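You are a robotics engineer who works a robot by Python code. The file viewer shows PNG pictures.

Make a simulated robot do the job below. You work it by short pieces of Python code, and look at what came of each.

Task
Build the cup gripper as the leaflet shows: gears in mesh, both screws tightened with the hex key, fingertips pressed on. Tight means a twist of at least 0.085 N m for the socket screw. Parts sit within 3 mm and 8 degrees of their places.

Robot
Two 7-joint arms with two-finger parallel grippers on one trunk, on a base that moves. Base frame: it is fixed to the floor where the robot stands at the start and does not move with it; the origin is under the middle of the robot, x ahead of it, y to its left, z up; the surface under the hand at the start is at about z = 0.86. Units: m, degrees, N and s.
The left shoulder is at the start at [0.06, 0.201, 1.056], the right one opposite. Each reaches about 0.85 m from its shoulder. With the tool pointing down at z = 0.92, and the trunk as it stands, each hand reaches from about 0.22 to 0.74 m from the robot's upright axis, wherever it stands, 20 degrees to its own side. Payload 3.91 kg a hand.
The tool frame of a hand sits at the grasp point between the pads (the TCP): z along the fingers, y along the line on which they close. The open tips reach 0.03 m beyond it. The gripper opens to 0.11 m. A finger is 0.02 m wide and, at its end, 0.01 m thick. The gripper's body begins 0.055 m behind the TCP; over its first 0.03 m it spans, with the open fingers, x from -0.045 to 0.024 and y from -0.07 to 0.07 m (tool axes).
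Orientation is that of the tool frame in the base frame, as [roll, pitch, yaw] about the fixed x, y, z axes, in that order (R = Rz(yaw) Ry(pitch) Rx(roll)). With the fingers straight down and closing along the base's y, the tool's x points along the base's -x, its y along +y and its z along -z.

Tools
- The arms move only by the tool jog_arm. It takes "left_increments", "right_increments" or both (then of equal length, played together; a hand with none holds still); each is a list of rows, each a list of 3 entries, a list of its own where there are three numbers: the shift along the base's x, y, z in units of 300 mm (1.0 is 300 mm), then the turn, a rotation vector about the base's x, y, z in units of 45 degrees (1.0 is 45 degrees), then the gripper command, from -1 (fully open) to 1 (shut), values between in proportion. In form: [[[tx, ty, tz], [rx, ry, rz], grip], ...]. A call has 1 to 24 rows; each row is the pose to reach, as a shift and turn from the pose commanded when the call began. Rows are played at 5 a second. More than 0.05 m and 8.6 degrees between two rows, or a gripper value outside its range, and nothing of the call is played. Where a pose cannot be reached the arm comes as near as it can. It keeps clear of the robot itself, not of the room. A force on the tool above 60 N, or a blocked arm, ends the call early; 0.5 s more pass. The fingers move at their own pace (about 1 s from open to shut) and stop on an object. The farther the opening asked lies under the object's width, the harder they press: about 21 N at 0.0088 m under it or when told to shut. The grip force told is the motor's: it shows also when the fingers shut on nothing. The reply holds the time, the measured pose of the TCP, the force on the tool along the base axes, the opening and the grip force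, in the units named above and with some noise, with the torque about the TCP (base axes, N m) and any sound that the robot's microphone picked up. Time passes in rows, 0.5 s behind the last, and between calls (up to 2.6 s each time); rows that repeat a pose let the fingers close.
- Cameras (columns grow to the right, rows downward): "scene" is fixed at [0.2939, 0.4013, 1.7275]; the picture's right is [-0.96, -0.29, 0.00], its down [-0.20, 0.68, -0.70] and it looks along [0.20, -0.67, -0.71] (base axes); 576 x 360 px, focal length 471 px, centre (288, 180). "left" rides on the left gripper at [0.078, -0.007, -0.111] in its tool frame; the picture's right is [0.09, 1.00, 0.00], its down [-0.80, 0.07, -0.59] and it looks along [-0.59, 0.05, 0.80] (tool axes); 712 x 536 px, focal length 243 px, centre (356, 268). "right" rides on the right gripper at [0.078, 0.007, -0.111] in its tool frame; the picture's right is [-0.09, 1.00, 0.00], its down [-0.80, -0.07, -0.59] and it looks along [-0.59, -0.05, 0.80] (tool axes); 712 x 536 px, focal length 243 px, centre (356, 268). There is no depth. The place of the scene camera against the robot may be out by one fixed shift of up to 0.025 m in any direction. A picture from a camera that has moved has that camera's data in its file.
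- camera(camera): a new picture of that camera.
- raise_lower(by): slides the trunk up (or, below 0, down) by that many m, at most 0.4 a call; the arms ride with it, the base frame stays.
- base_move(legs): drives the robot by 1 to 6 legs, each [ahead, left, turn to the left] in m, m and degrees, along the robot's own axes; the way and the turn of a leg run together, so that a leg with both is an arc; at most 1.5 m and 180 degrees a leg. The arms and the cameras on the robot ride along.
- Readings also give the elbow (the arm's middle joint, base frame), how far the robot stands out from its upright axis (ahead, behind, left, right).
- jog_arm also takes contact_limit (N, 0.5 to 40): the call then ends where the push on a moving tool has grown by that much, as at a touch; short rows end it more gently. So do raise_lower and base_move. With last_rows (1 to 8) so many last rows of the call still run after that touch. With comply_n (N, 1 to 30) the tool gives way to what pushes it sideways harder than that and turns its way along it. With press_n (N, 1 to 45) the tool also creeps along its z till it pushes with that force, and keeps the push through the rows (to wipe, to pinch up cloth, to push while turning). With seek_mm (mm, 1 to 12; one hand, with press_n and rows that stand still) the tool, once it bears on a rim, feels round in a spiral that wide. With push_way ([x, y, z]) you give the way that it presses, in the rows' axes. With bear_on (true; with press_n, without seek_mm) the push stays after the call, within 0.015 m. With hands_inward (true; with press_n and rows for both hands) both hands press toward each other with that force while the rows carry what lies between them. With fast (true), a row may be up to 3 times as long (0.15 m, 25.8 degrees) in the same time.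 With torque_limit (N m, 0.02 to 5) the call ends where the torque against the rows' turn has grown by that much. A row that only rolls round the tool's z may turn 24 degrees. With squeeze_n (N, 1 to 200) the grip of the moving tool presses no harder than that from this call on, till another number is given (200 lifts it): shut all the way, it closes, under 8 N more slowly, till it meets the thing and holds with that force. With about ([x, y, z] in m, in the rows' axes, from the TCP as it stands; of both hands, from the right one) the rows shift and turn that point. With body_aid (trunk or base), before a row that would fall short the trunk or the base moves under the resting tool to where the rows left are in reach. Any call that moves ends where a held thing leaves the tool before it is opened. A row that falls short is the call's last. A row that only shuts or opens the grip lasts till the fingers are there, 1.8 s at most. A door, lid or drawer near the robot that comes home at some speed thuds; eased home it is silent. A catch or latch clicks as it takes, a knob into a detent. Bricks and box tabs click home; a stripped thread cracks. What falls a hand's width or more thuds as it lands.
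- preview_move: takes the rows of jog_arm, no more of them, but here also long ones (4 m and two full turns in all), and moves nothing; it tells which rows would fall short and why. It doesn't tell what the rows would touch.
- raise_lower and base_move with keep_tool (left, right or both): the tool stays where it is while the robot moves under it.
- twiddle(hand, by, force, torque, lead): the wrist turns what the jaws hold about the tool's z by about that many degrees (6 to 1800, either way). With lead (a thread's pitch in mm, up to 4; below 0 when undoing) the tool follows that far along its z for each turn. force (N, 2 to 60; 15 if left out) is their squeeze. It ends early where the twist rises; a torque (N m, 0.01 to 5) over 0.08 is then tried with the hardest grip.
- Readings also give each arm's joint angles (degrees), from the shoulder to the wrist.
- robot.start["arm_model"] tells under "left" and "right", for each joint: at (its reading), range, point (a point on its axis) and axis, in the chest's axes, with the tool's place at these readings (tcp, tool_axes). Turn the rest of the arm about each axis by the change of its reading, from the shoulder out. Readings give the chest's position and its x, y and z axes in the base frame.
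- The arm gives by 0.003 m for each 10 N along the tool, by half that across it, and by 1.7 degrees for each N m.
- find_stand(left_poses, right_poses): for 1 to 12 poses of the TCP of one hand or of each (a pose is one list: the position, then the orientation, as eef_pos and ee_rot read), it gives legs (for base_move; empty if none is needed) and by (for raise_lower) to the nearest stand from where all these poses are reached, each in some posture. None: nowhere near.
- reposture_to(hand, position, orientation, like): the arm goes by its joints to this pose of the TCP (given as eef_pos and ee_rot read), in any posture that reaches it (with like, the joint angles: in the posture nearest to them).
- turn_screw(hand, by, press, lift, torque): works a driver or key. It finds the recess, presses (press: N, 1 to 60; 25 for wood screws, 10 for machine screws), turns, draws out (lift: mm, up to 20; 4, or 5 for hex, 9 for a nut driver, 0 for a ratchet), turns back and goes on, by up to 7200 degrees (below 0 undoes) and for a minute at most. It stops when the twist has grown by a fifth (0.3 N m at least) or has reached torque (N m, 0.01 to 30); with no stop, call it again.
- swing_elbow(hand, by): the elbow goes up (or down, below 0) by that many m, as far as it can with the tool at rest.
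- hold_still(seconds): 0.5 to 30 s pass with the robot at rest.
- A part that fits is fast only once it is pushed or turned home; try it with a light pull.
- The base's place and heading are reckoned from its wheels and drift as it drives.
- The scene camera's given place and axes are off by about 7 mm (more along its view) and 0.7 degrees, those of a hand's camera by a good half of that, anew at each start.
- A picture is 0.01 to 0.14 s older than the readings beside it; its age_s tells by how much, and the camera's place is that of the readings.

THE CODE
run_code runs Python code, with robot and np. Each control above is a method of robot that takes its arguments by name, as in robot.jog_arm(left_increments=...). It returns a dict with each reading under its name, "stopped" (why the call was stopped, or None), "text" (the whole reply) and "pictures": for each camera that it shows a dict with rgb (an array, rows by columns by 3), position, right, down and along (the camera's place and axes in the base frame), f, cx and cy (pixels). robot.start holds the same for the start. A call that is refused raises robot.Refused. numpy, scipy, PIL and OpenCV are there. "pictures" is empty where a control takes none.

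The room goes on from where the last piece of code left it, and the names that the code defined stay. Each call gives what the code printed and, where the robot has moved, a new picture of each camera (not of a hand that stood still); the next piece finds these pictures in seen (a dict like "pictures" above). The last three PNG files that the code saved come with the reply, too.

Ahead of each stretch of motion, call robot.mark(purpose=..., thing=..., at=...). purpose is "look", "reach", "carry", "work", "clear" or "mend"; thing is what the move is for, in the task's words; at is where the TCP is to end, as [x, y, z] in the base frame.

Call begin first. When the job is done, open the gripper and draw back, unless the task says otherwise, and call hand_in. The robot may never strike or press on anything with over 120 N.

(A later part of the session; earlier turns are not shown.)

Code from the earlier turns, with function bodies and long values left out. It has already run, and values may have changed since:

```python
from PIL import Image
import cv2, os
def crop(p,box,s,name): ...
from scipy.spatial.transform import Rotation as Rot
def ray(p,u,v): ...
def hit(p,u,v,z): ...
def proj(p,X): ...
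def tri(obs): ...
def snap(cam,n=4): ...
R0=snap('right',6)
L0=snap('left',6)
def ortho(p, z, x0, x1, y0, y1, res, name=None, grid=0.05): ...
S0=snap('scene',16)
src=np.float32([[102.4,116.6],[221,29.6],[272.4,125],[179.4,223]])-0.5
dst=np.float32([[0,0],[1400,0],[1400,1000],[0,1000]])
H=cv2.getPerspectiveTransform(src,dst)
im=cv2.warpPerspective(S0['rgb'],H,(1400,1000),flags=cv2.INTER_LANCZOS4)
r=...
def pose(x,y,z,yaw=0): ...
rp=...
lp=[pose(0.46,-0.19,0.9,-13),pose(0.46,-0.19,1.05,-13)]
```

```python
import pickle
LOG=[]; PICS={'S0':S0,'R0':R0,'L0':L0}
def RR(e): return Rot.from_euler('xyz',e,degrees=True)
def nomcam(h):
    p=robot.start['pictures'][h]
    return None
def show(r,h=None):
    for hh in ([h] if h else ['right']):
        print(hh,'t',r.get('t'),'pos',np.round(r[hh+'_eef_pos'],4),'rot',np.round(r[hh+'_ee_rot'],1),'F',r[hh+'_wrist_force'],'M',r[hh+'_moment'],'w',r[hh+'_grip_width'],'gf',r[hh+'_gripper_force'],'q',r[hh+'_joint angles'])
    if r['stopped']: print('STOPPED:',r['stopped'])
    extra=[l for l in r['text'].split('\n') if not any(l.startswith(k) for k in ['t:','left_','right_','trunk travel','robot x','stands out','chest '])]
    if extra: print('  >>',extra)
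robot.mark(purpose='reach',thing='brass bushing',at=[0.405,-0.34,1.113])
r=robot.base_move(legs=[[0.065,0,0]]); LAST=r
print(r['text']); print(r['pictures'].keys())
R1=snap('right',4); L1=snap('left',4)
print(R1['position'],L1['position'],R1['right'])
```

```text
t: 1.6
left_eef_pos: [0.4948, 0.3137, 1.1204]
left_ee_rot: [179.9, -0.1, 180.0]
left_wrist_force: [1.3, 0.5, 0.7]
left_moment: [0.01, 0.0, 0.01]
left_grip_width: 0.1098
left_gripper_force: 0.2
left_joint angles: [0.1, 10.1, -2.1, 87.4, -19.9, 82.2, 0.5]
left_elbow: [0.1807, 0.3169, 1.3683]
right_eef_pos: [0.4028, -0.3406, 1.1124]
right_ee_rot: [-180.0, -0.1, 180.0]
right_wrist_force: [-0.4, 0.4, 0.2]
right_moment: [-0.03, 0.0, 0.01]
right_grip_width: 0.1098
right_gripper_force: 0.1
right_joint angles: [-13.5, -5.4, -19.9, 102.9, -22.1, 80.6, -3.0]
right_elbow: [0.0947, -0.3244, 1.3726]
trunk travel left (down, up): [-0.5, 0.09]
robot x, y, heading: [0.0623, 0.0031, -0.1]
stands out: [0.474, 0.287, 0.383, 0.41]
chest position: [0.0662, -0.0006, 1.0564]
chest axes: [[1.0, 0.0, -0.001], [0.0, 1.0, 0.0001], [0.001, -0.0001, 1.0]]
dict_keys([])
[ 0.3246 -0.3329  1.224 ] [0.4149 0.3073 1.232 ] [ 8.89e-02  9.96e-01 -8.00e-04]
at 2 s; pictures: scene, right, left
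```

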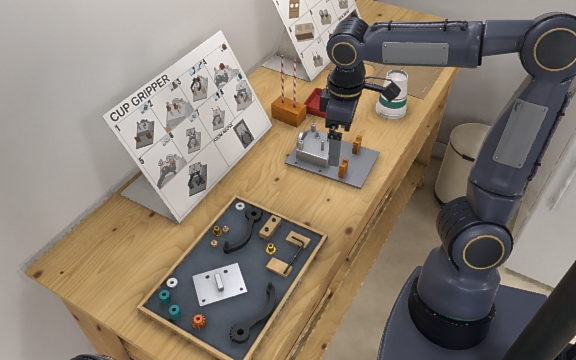

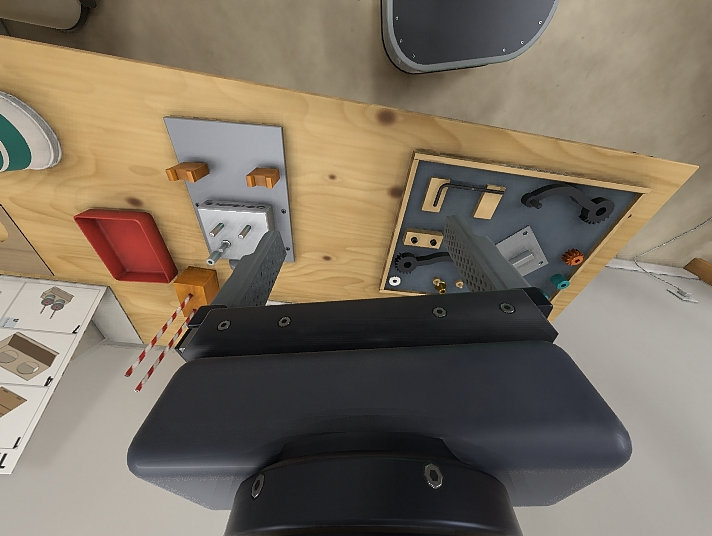

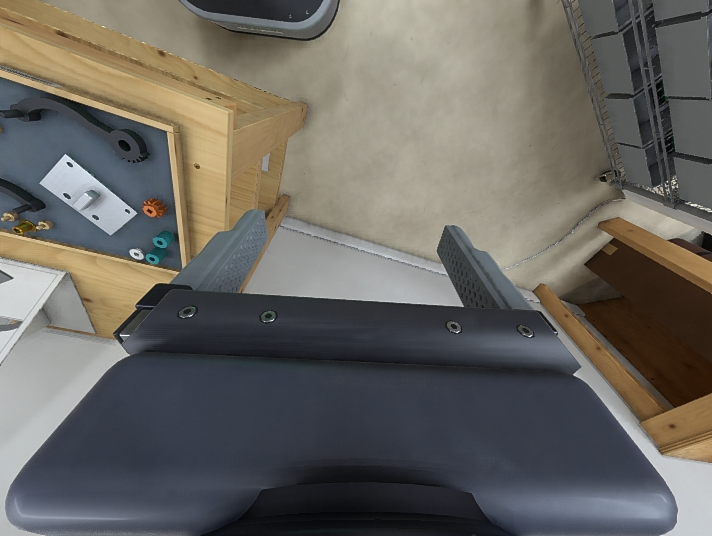

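```python
from scipy.optimize import least_squares
from scipy.spatial.transform import Slerp
PICS['R1']=R1;PICS['L1']=L1
A=hit(S0,179.4,223,0.86);B=hit(S0,272.4,125,0.86)
ex=(B-A)/np.linalg.norm(B-A); n=np.cross([0,0,1],ex)
def f(x):
    up=np.cos(x[0])*np.array([0,0,1])+np.sin(x[0])*n
    return np.r_[proj(S0,A+up*x[1])-[102.4,116.6],proj(S0,B+up*x[1])-[221,29.6]]
s=least_squares(f,[0.3,0.3]);print(s.x,s.fun,n)
up=np.cos(s.x[0])*np.array([0,0,1])+np.sin(s.x[0])*n
LEAF=[A+up*s.x[1],B+up*s.x[1],B,A];print(np.round(LEAF,3))
DOWN=Rot.from_euler('xyz',[180,0,180],degrees=True)
def Rd(yaw=0,tilt=0):
    # tool down, turned by yaw about base z; tilt>0 swings the fingers toward the hand's ahead
    return Rot.from_euler('z',yaw,degrees=True)*Rot.from_euler('y',-tilt,degrees=True)*DOWN
CMD={'right':[np.array([0.3387+0.0645,-0.3400,1.1129]),Rd(0),0.11],'left':[np.array([0.4940,0.3137,1.1204]),Rd(0),0.11]}
def g_of(w): return float(np.clip(1-2*w/0.11,-1,1))
def path(h,wps,v=0.04,w=7.0,minrows=2,ease=True):
    # wps: list of (pos,Rot,width); returns list of absolute rows along a corner-rounded path
    P=[CMD[h][0]]+[np.array(a[0],float) for a in wps]; Rs=[CMD[h][1]]+[a[1] for a in wps]; W=[CMD[h][2]]+[a[2] for a in wps]
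    L=[max(np.linalg.norm(P[i+1]-P[i])/v,np.degrees((Rs[i+1]*Rs[i].inv()).magnitude())/w,1e-3) for i in range(len(wps))]
    S=np.r_[0,np.cumsum(L)]; T=S[-1]
    if ease:
        n=max(minrows,int(np.ceil(T+2)))
        wt=np.ones(n); 
        ramp=[0.35,0.7]
        for i,a in enumerate(ramp):
            if i<n/2: wt[i]=min(wt[i],a); wt[-1-i]=min(wt[-1-i],a*0.85)
        while T/wt.sum()*wt.max()>1.05:
            n+=1; wt=np.insert(wt,n//2,1.0)
        ss=np.cumsum(wt)/wt.sum()*T
    else:
        n=max(minrows,int(np.ceil(T))); ss=np.arange(1,n+1)/n*T
    ss=np.clip(ss,0,T); sl=Slerp(S,Rot.concatenate(Rs)); P=np.array(P)
    return [(np.array([np.interp(s_,S,P[:,k]) for k in range(3)]),sl(s_),float(np.interp(s_,S,W))) for s_ in ss]
def torows(h,ab):
    p0,r0,_=CMD[h]
    return [[((p-p0)/0.3).tolist(),(np.degrees((r*r0.inv()).as_rotvec())/45).tolist(),g_of(w)] for p,r,w in ab]
def meas(r,h): return np.array(r[h+'_eef_pos']),RR(r[h+'_ee_rot'])
def play(h,ab,quiet=False,**kw):
    global LAST
    for i in range(0,len(ab),24):
        part=ab[i:i+24]
        r=robot.jog_arm(**{h+'_increments':torows(h,part)},**kw); LAST=r
        CMD[h]=[part[-1][0].copy(),part[-1][1],part[-1][2]]
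        LOG.append((h,CMD[h][0].copy(),CMD[h][1],{k:v for k,v in r.items() if k!='pictures'}))
        if r['stopped']: break
    if not quiet:
        show(r,h); p,R_=meas(r,h); print('   meas-cmd mm',np.round((p-CMD[h][0])*1000,1),'deg',np.round(np.degrees((R_*CMD[h][1].inv()).as_rotvec()),2),'rows',len(ab))
    return r
def go(h,wps,v=0.04,w=7.0,hold=0,minrows=2,**kw):
    ab=path(h,wps,v,w,minrows); ab+= [ab[-1]]*hold
    return play(h,ab,**kw)
def prev(h,wps):
    return robot.preview_move(**{h+'_increments':torows(h,[(np.array(a[0],float),a[1],a[2]) for a in wps])})['text']
# nominal camera mount
def mount(p,R_):
    return R_.inv().apply(np.array([p['right'],p['down'],p['along']]))
MN={'right':mount(R0,RR(robot.start['right_ee_rot'])),'left':mount(L0,RR(robot.start['left_ee_rot']))};print(MN)
TN={'right':np.array([0.078,0.007,-0.111]),'left':np.array([0.078,-0.007,-0.111])}
def vcam(h,p,R_):
    ax=R_.apply(MN[h]); return dict(position=np.array(p)+R_.apply(TN[h]),right=ax[0],down=ax[1],along=ax[2],f=243.3,cx=356,cy=268)
for p,t in [((0.60,-0.38,1.10),45),((0.62,-0.38,1.10),40),((0.62,-0.38,1.14),45),((0.60,-0.38,1.12),50)]:
    c=vcam('right',p,Rd(-13,t)); print(p,t,np.round(c['position'],3),np.round(proj(c,np.array(LEAF))).tolist(),prev('right',[(p,Rd(-13,t),0.11)]))
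```

```text
[0.52851578 0.30068359] [-0.10520414 -0.47853525  0.18488289  0.54047868] [ 0.97341745 -0.22903812  0.        ]
[[ 0.893 -0.245  1.12 ]
 [ 0.795 -0.661  1.12 ]
 [ 0.647 -0.626  0.86 ]
 [ 0.745 -0.21   0.86 ]]
{'right': array([[-8.75989939e-02,  9.96100000e-01, -6.52890003e-04],
       [-8.01063973e-01, -7.08000000e-02, -5.94299025e-01],
       [-5.92204439e-01, -5.15000000e-02,  8.04167634e-01]]), 'left': array([[ 0.08769952,  0.99609787,  0.00209159],
       [-0.80096362,  0.07183749, -0.59437438],
       [-0.59230444,  0.05029638,  0.80425647]])}
(0.6, -0.38, 1.1) 45 [ 0.471 -0.343  1.123] [[494.0, 294.0], [225.0, 311.0], [153.0, 89.0], [530.0, 48.0]] every row is in reach
(0.62, -0.38, 1.1) 40 [ 0.494 -0.344  1.135] [[501.0, 308.0], [213.0, 325.0], [149.0, 97.0], [526.0, 56.0]] every row is in reach
(0.62, -0.38, 1.14) 45 [ 0.491 -0.343  1.163] [[494.0, 266.0], [215.0, 286.0], [135.0, 43.0], [531.0, -4.0]] every row is in reach
(0.6, -0.38, 1.12) 50 [ 0.47  -0.343  1.132] [[491.0, 267.0], [225.0, 285.0], [135.0, 48.0], [540.0, 0.0]] every row is in reach
at 2 s; pictures: scene
```

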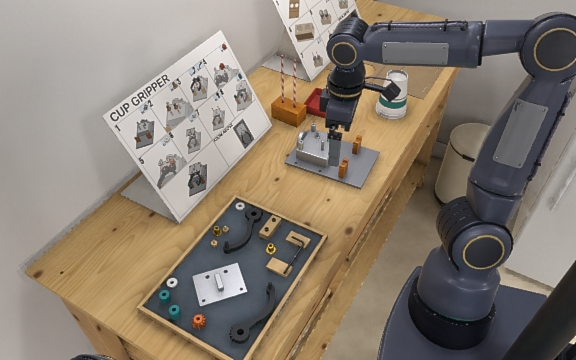

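```python
tp=(0.635,-0.375,1.135)
robot.mark(purpose='look',thing='leaflet',at=list(tp))
r=go('right',[(tp,Rd(-13,46),0.11)])
def shot(name,h='right',n=6,r=None):
    p=snap(h,n); r=r or LAST
    p['hand']=h; p['cmd']=(CMD[h][0].copy(),CMD[h][1]); p['meas']=meas(r,h); p['w']=r[h+'_grip_width']; p['q']=r[h+'_joint angles']
    PICS[name]=p; return p
p=shot('R2',n=10)
v=vcam('right',*CMD['right'][:2]); print((p['position']-v['position'])*1000)
im=np.rot90(p['rgb'][0:300,110:570],2); Image.fromarray(im).resize((1610,1050),Image.LANCZOS).save('a.png')
```

```text
right t 4.5 pos [ 0.632  -0.3753  1.1359] rot [-179.9   46.2  167.1] F [-0.8, -0.3, -0.2] M [0.01, -0.02, -0.02] w 0.1098 gf 0.1 q [-10.2, 11.4, -22.5, 93.0, -24.6, 27.0, 11.4]
  >> ["right joints allow a turn about the tool's z of: [220.0, -190.0]"]
   meas-cmd mm [-3.  -0.3  0.9] deg [-0.11 -0.18  0.03] rows 9
[-2.97976868  0.12920382  0.50142531]
at 4 s; pictures: scene, right, a.png
```

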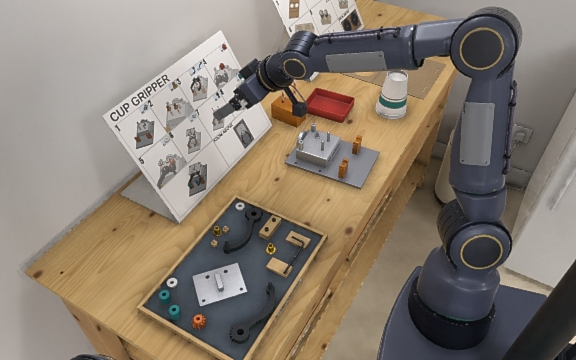

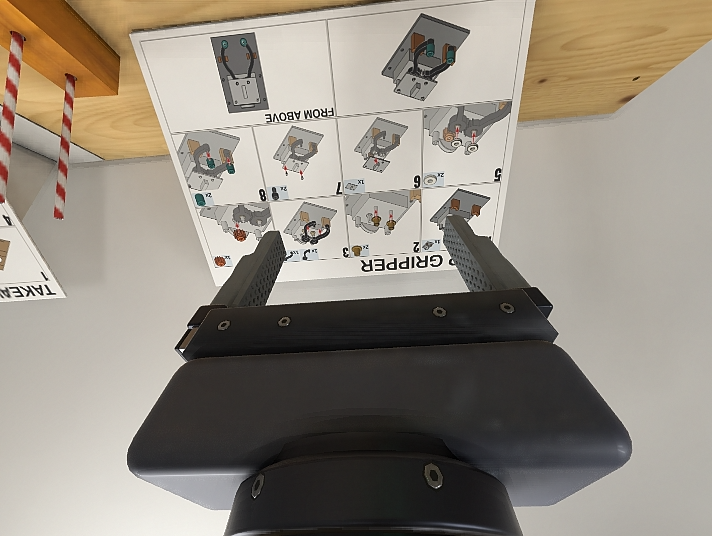

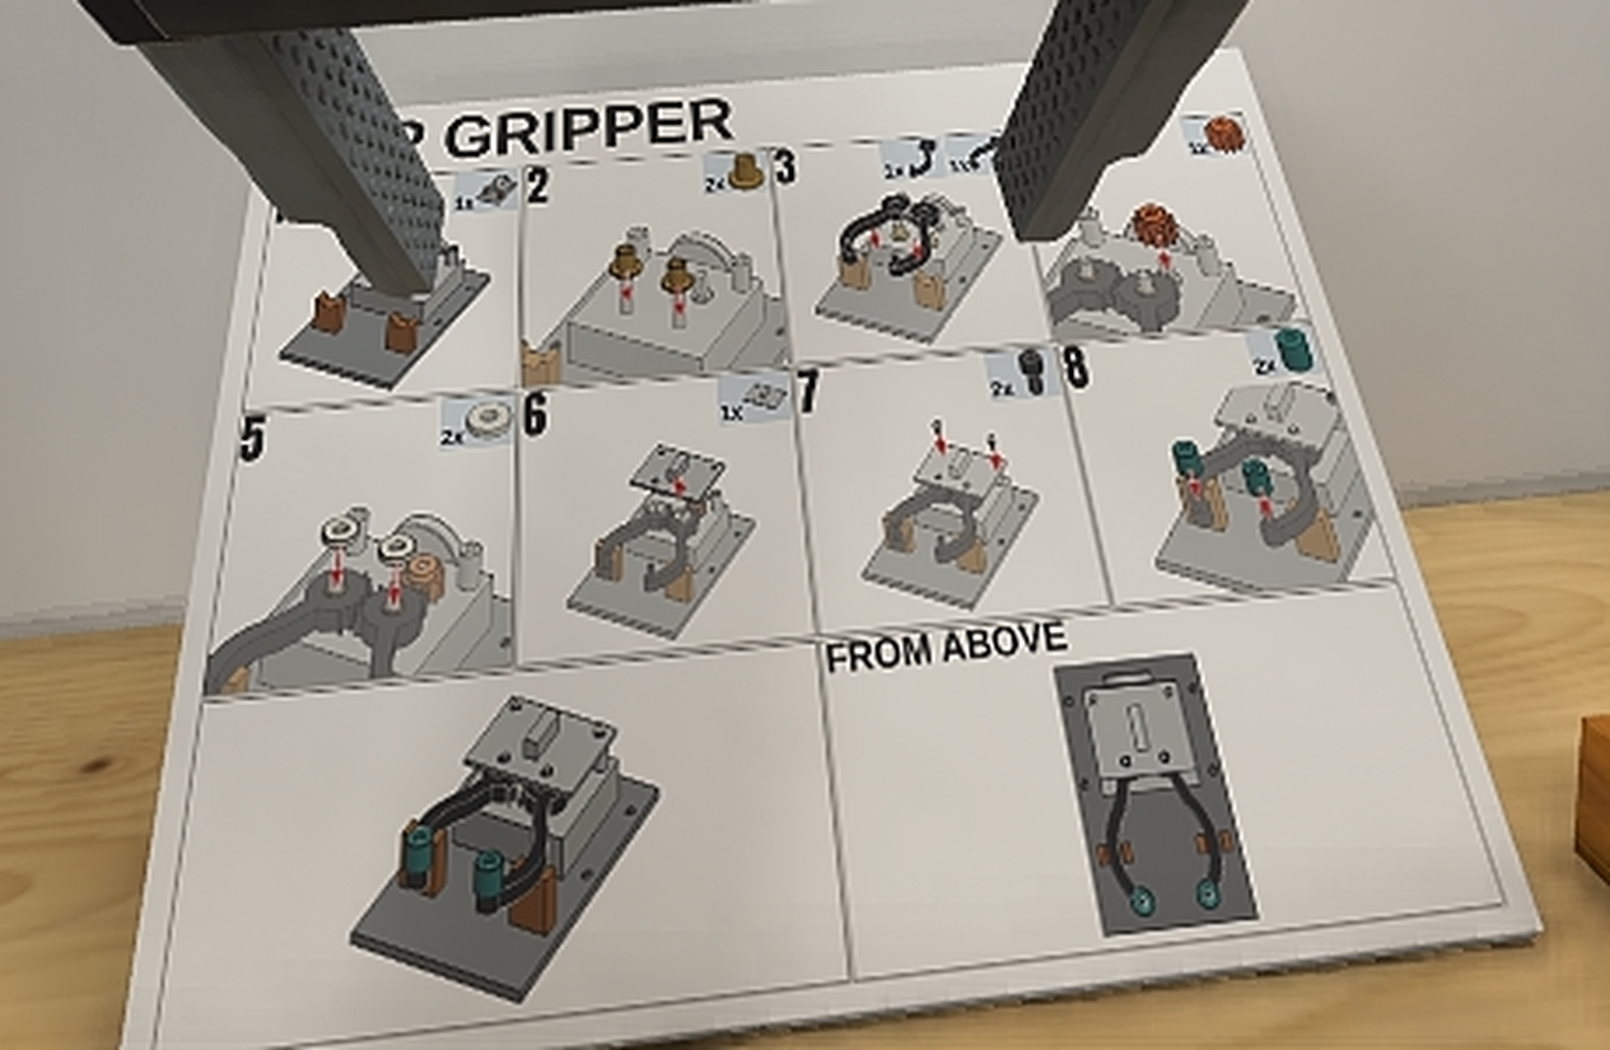

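```python
im=np.rot90(p['rgb'][170:275,180:430],2); Image.fromarray(im).resize((1500,630),Image.LANCZOS).save('b.png')
CMD['right'][0]=CMD['right'][0]+np.array([-0.002,0,0])
tp=(0.632,-0.205,0.975)
robot.mark(purpose='reach',thing='brass bushing',at=[0.645,-0.205,0.905])
print(prev('right',[(tp,Rd(25),0.05)]))
r=go('right',[((0.63,-0.25,1.04),Rd(15,8),0.06),(tp,Rd(25),0.05)])
p=shot('R3')
v=vcam('right',*CMD['right'][:2]); print((p['position']-v['position'])*1000)
crop(p,(150,20,560,310),3.5,'a.png')
```

```text
every row is in reach
right t 8.0 pos [ 0.6304 -0.2051  0.9751] rot [ 179.7   -0.2 -154.8] F [0.6, 0.8, 0.9] M [-0.03, -0.03, 0.0] w 0.05 gf 0.0 q [-9.6, 41.9, -8.8, 73.6, -15.3, 66.9, -15.9]
  >> ["right joints allow a turn about the tool's z of: [230.0, -170.0]"]
   meas-cmd mm [-1.6 -0.1  0.1] deg [0.19 0.31 0.2 ] rows 11
[ 0.05033522 -0.77993009 -0.3       ]
at 8 s; pictures: scene, right, b.png, a.png
```

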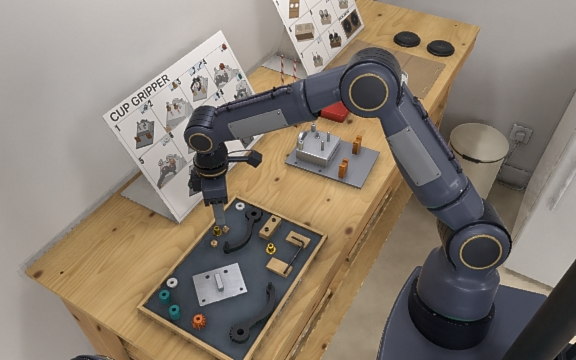

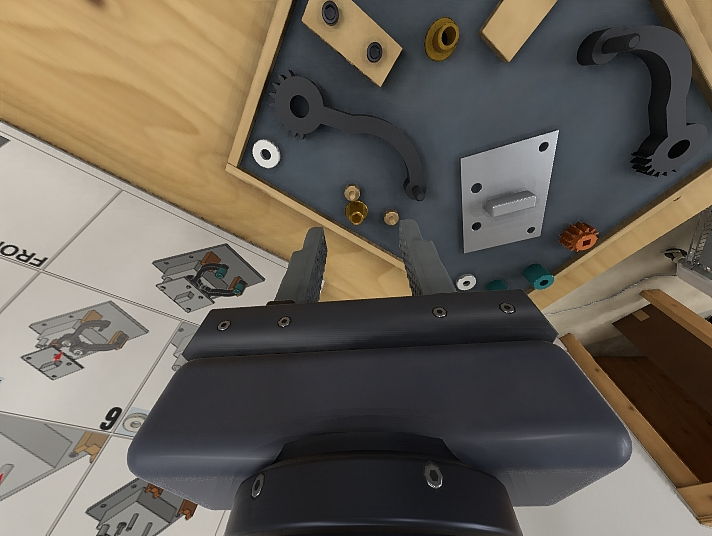

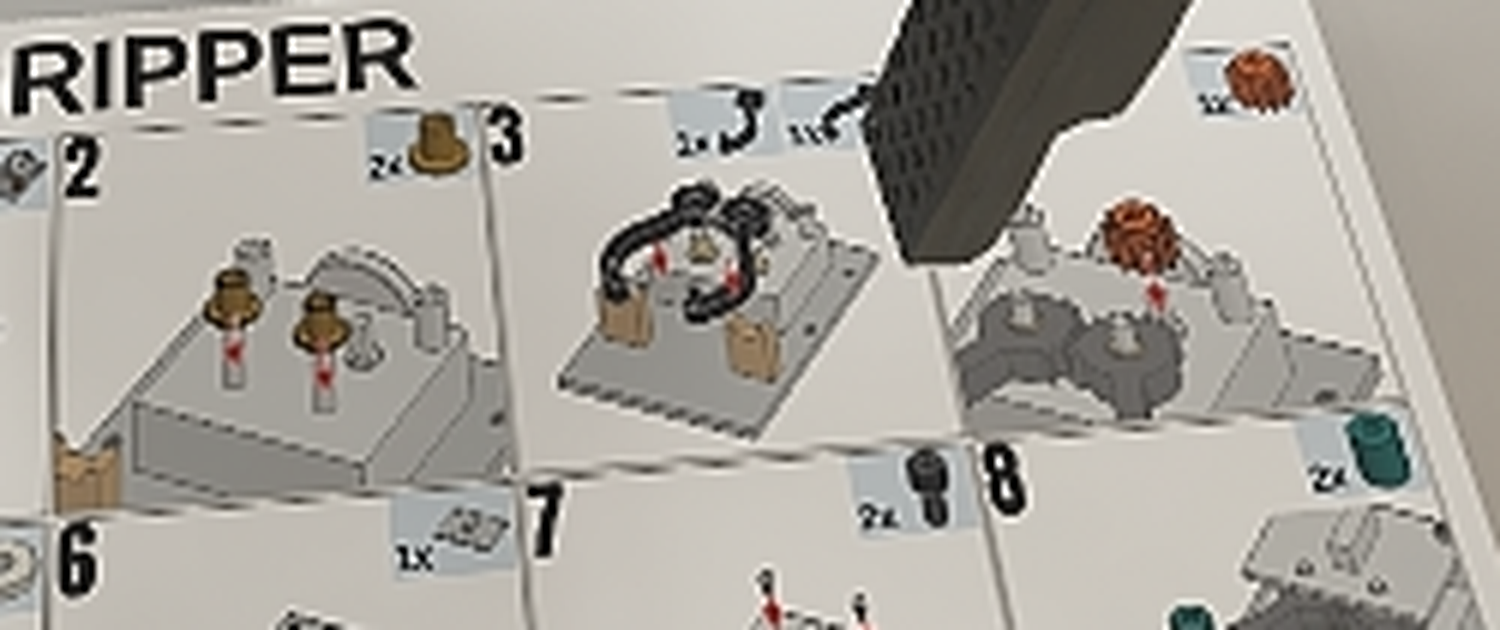

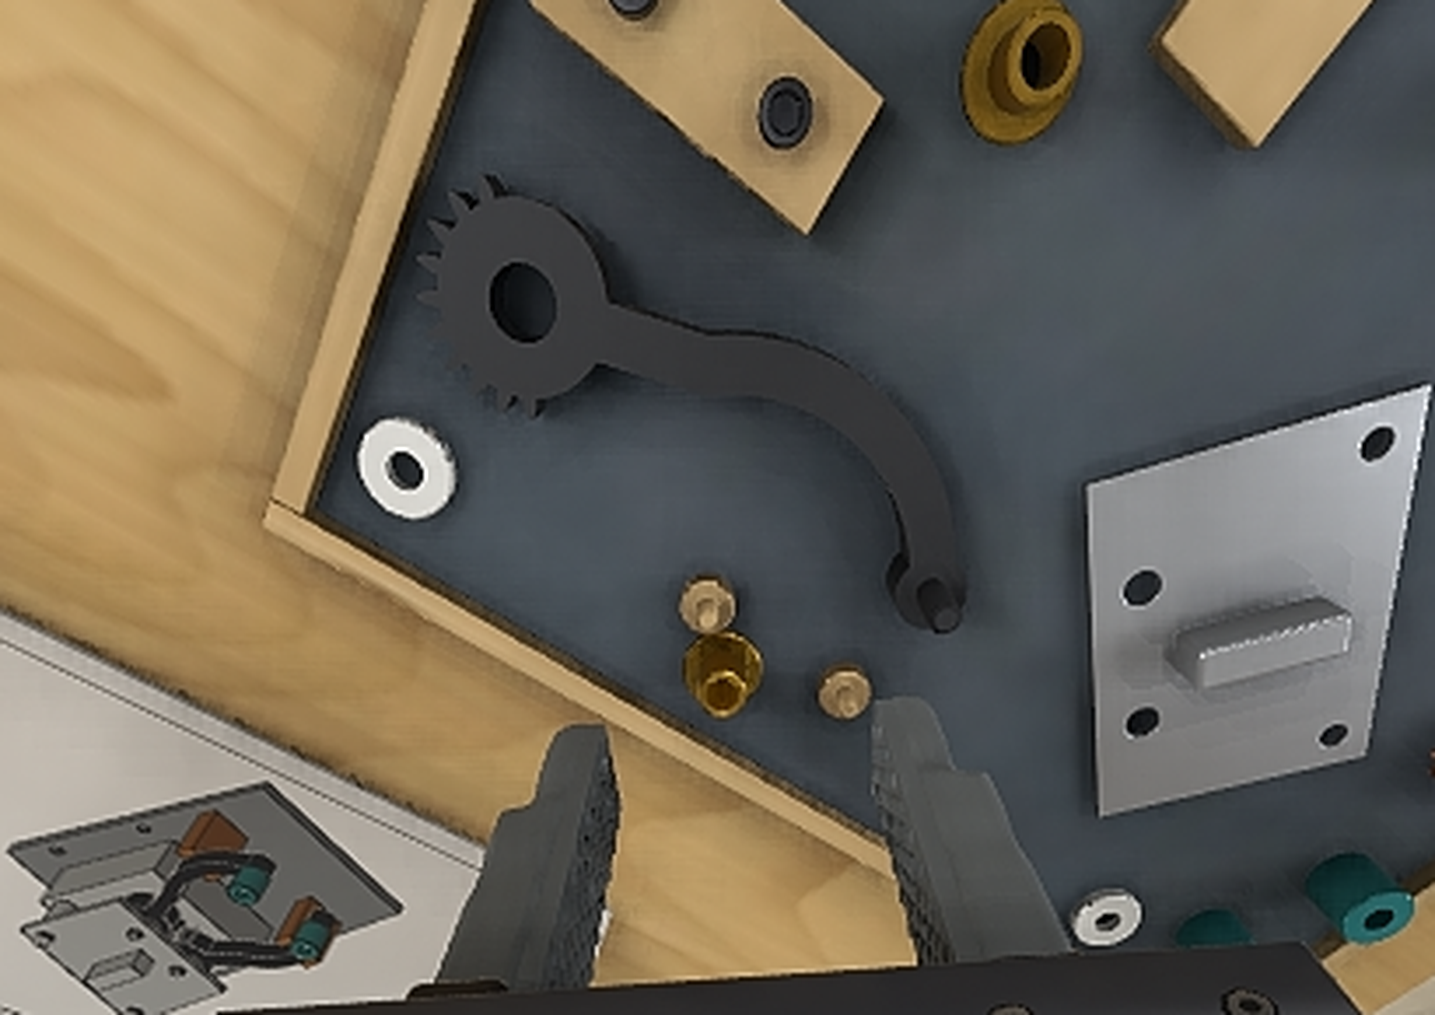

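```python
def gcrop(p,box,s,name=None,step=10,gamma=1.0,marks=None):
    a=p['rgb'] if isinstance(p,dict) else p
    if gamma!=1: a=(255*(a/255.0)**gamma).astype(np.uint8)
    im=Image.fromarray(a).crop(box); im=np.array(im.resize((int(im.width*s),int(im.height*s)),Image.BICUBIC))
    for u in range(int(np.ceil(box[0]/step))*step,box[2],step):
        x=int((u-box[0])*s); cv2.line(im,(x,0),(x,6),(255,255,0),1); cv2.putText(im,str(u),(x-12,18),0,0.38,(255,255,0),1)
    for v in range(int(np.ceil(box[1]/step))*step,box[3],step):
        y=int((v-box[1])*s); cv2.line(im,(0,y),(6,y),(255,255,0),1); cv2.putText(im,str(v),(8,y+4),0,0.38,(255,255,0),1)
    if marks is not None:
        for m in marks:
            pts,col=m[0],m[1]; pts=(np.atleast_2d(pts)-box[:2])*s-0.5
            if len(m)>2: cv2.polylines(im,[np.round(pts*16).astype(np.int32)],m[2]=='c',col,1,cv2.LINE_AA,4)
            else:
                for q in pts: cv2.drawMarker(im,tuple(np.round(q).astype(int).tolist()),col,0,9,1)
    if name: Image.fromarray(im).save(name)
    return im
gcrop(R1,(380,140,660,310),5,'a.png')
gcrop(L1,(0,130,200,280),7,'b.png')
gcrop(R1,(150,105,345,280),6,'c.png')
```

```text
at 8 s; pictures: a.png, b.png, c.png
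```

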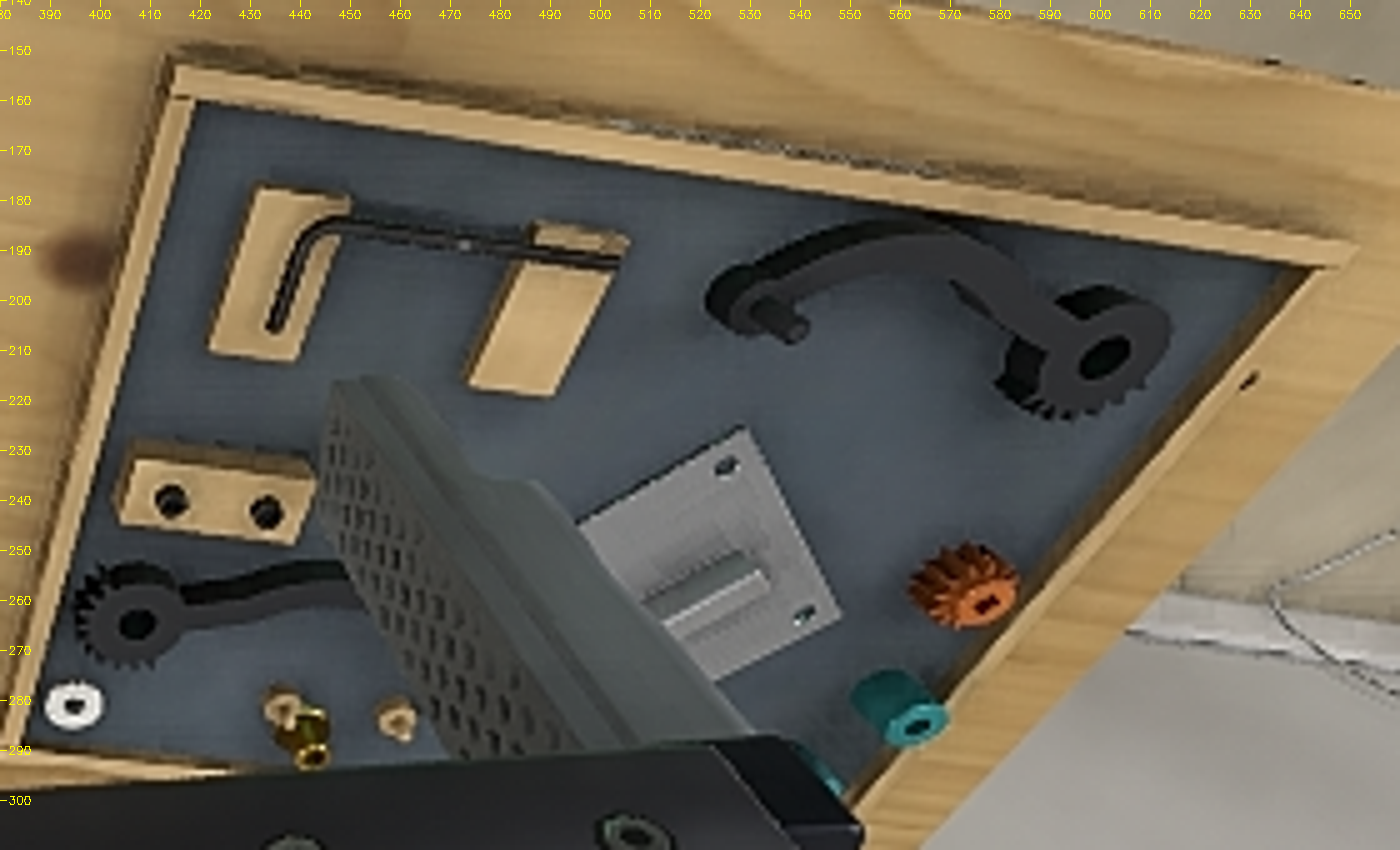

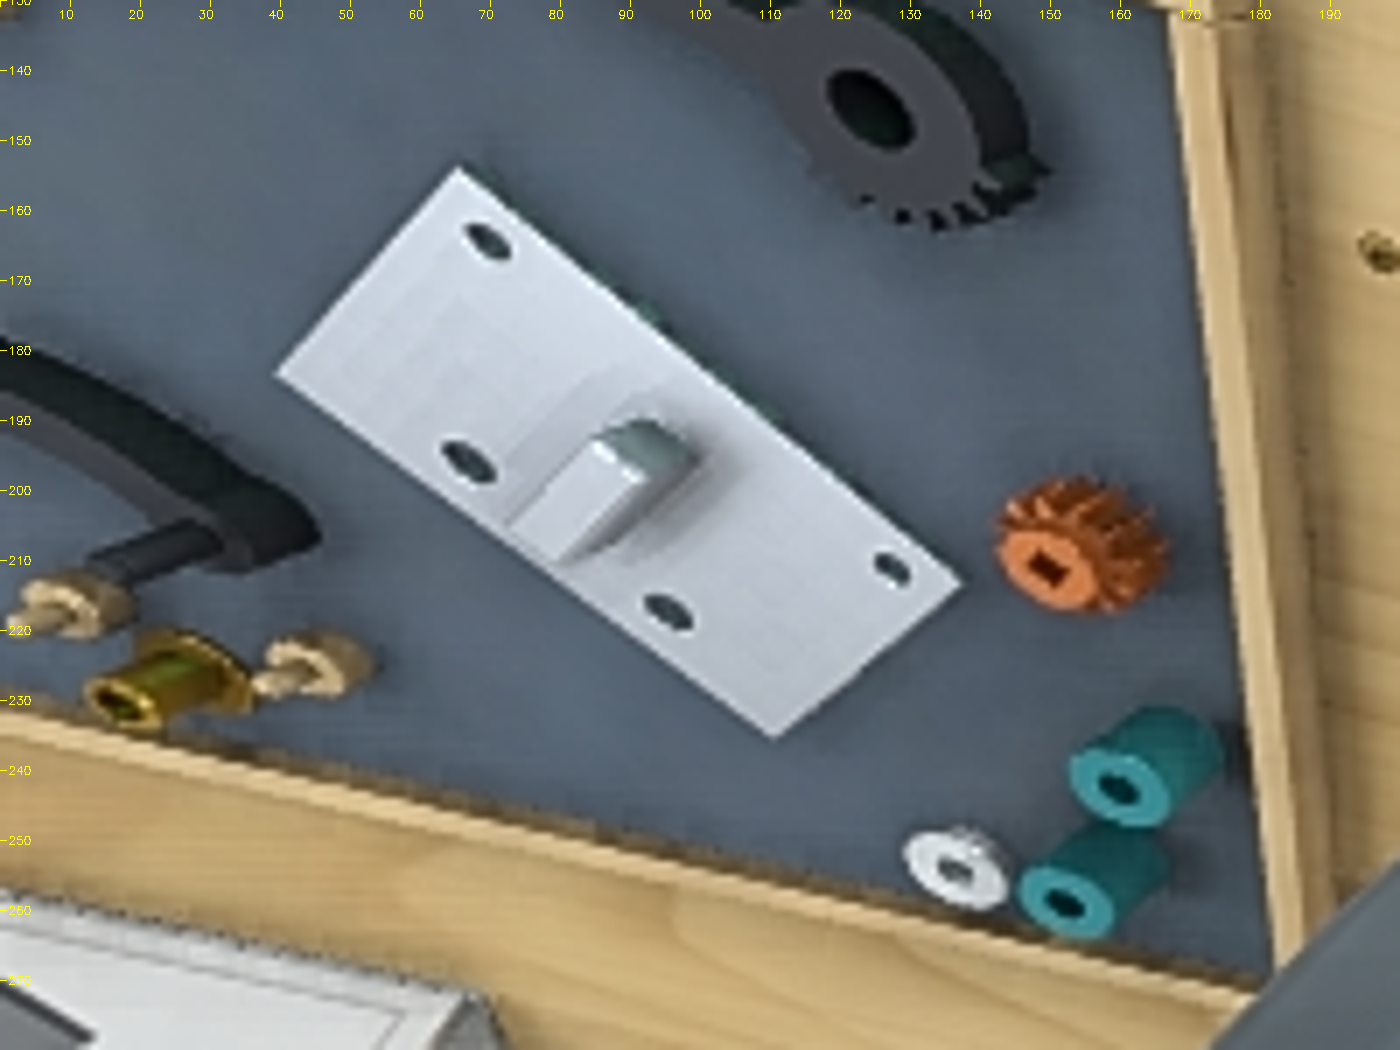

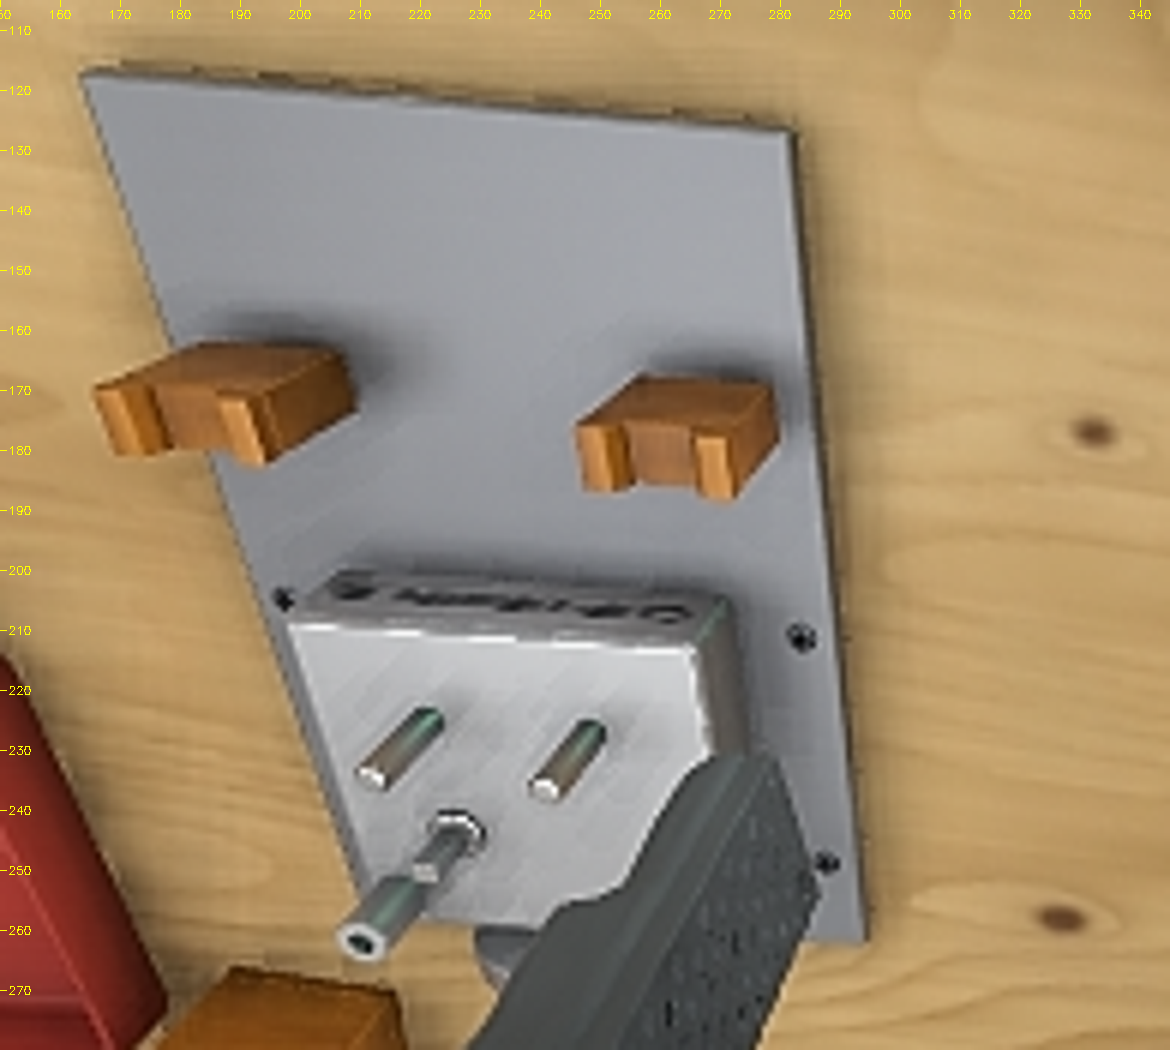

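```python
R2=PICS['R2'];R3=PICS['R3']
gcrop(R3,(0,110,240,440),4,'a.png',step=20)
a=gcrop(R2,(235,220,300,285),10,gamma=0.7);b=gcrop(R2,(430,205,495,270),10,gamma=0.7)
c=gcrop(R3,(280,220,345,285),10,gamma=0.7);d=gcrop(R3,(380,205,445,270),10,gamma=0.7)
Image.fromarray(np.vstack([np.hstack([a,b]),np.hstack([c,d])])).save('b.png')
gcrop(R2,(120,0,560,290),3.5,'c.png',step=20)
```

```text
at 8 s; pictures: a.png, b.png, c.png
```

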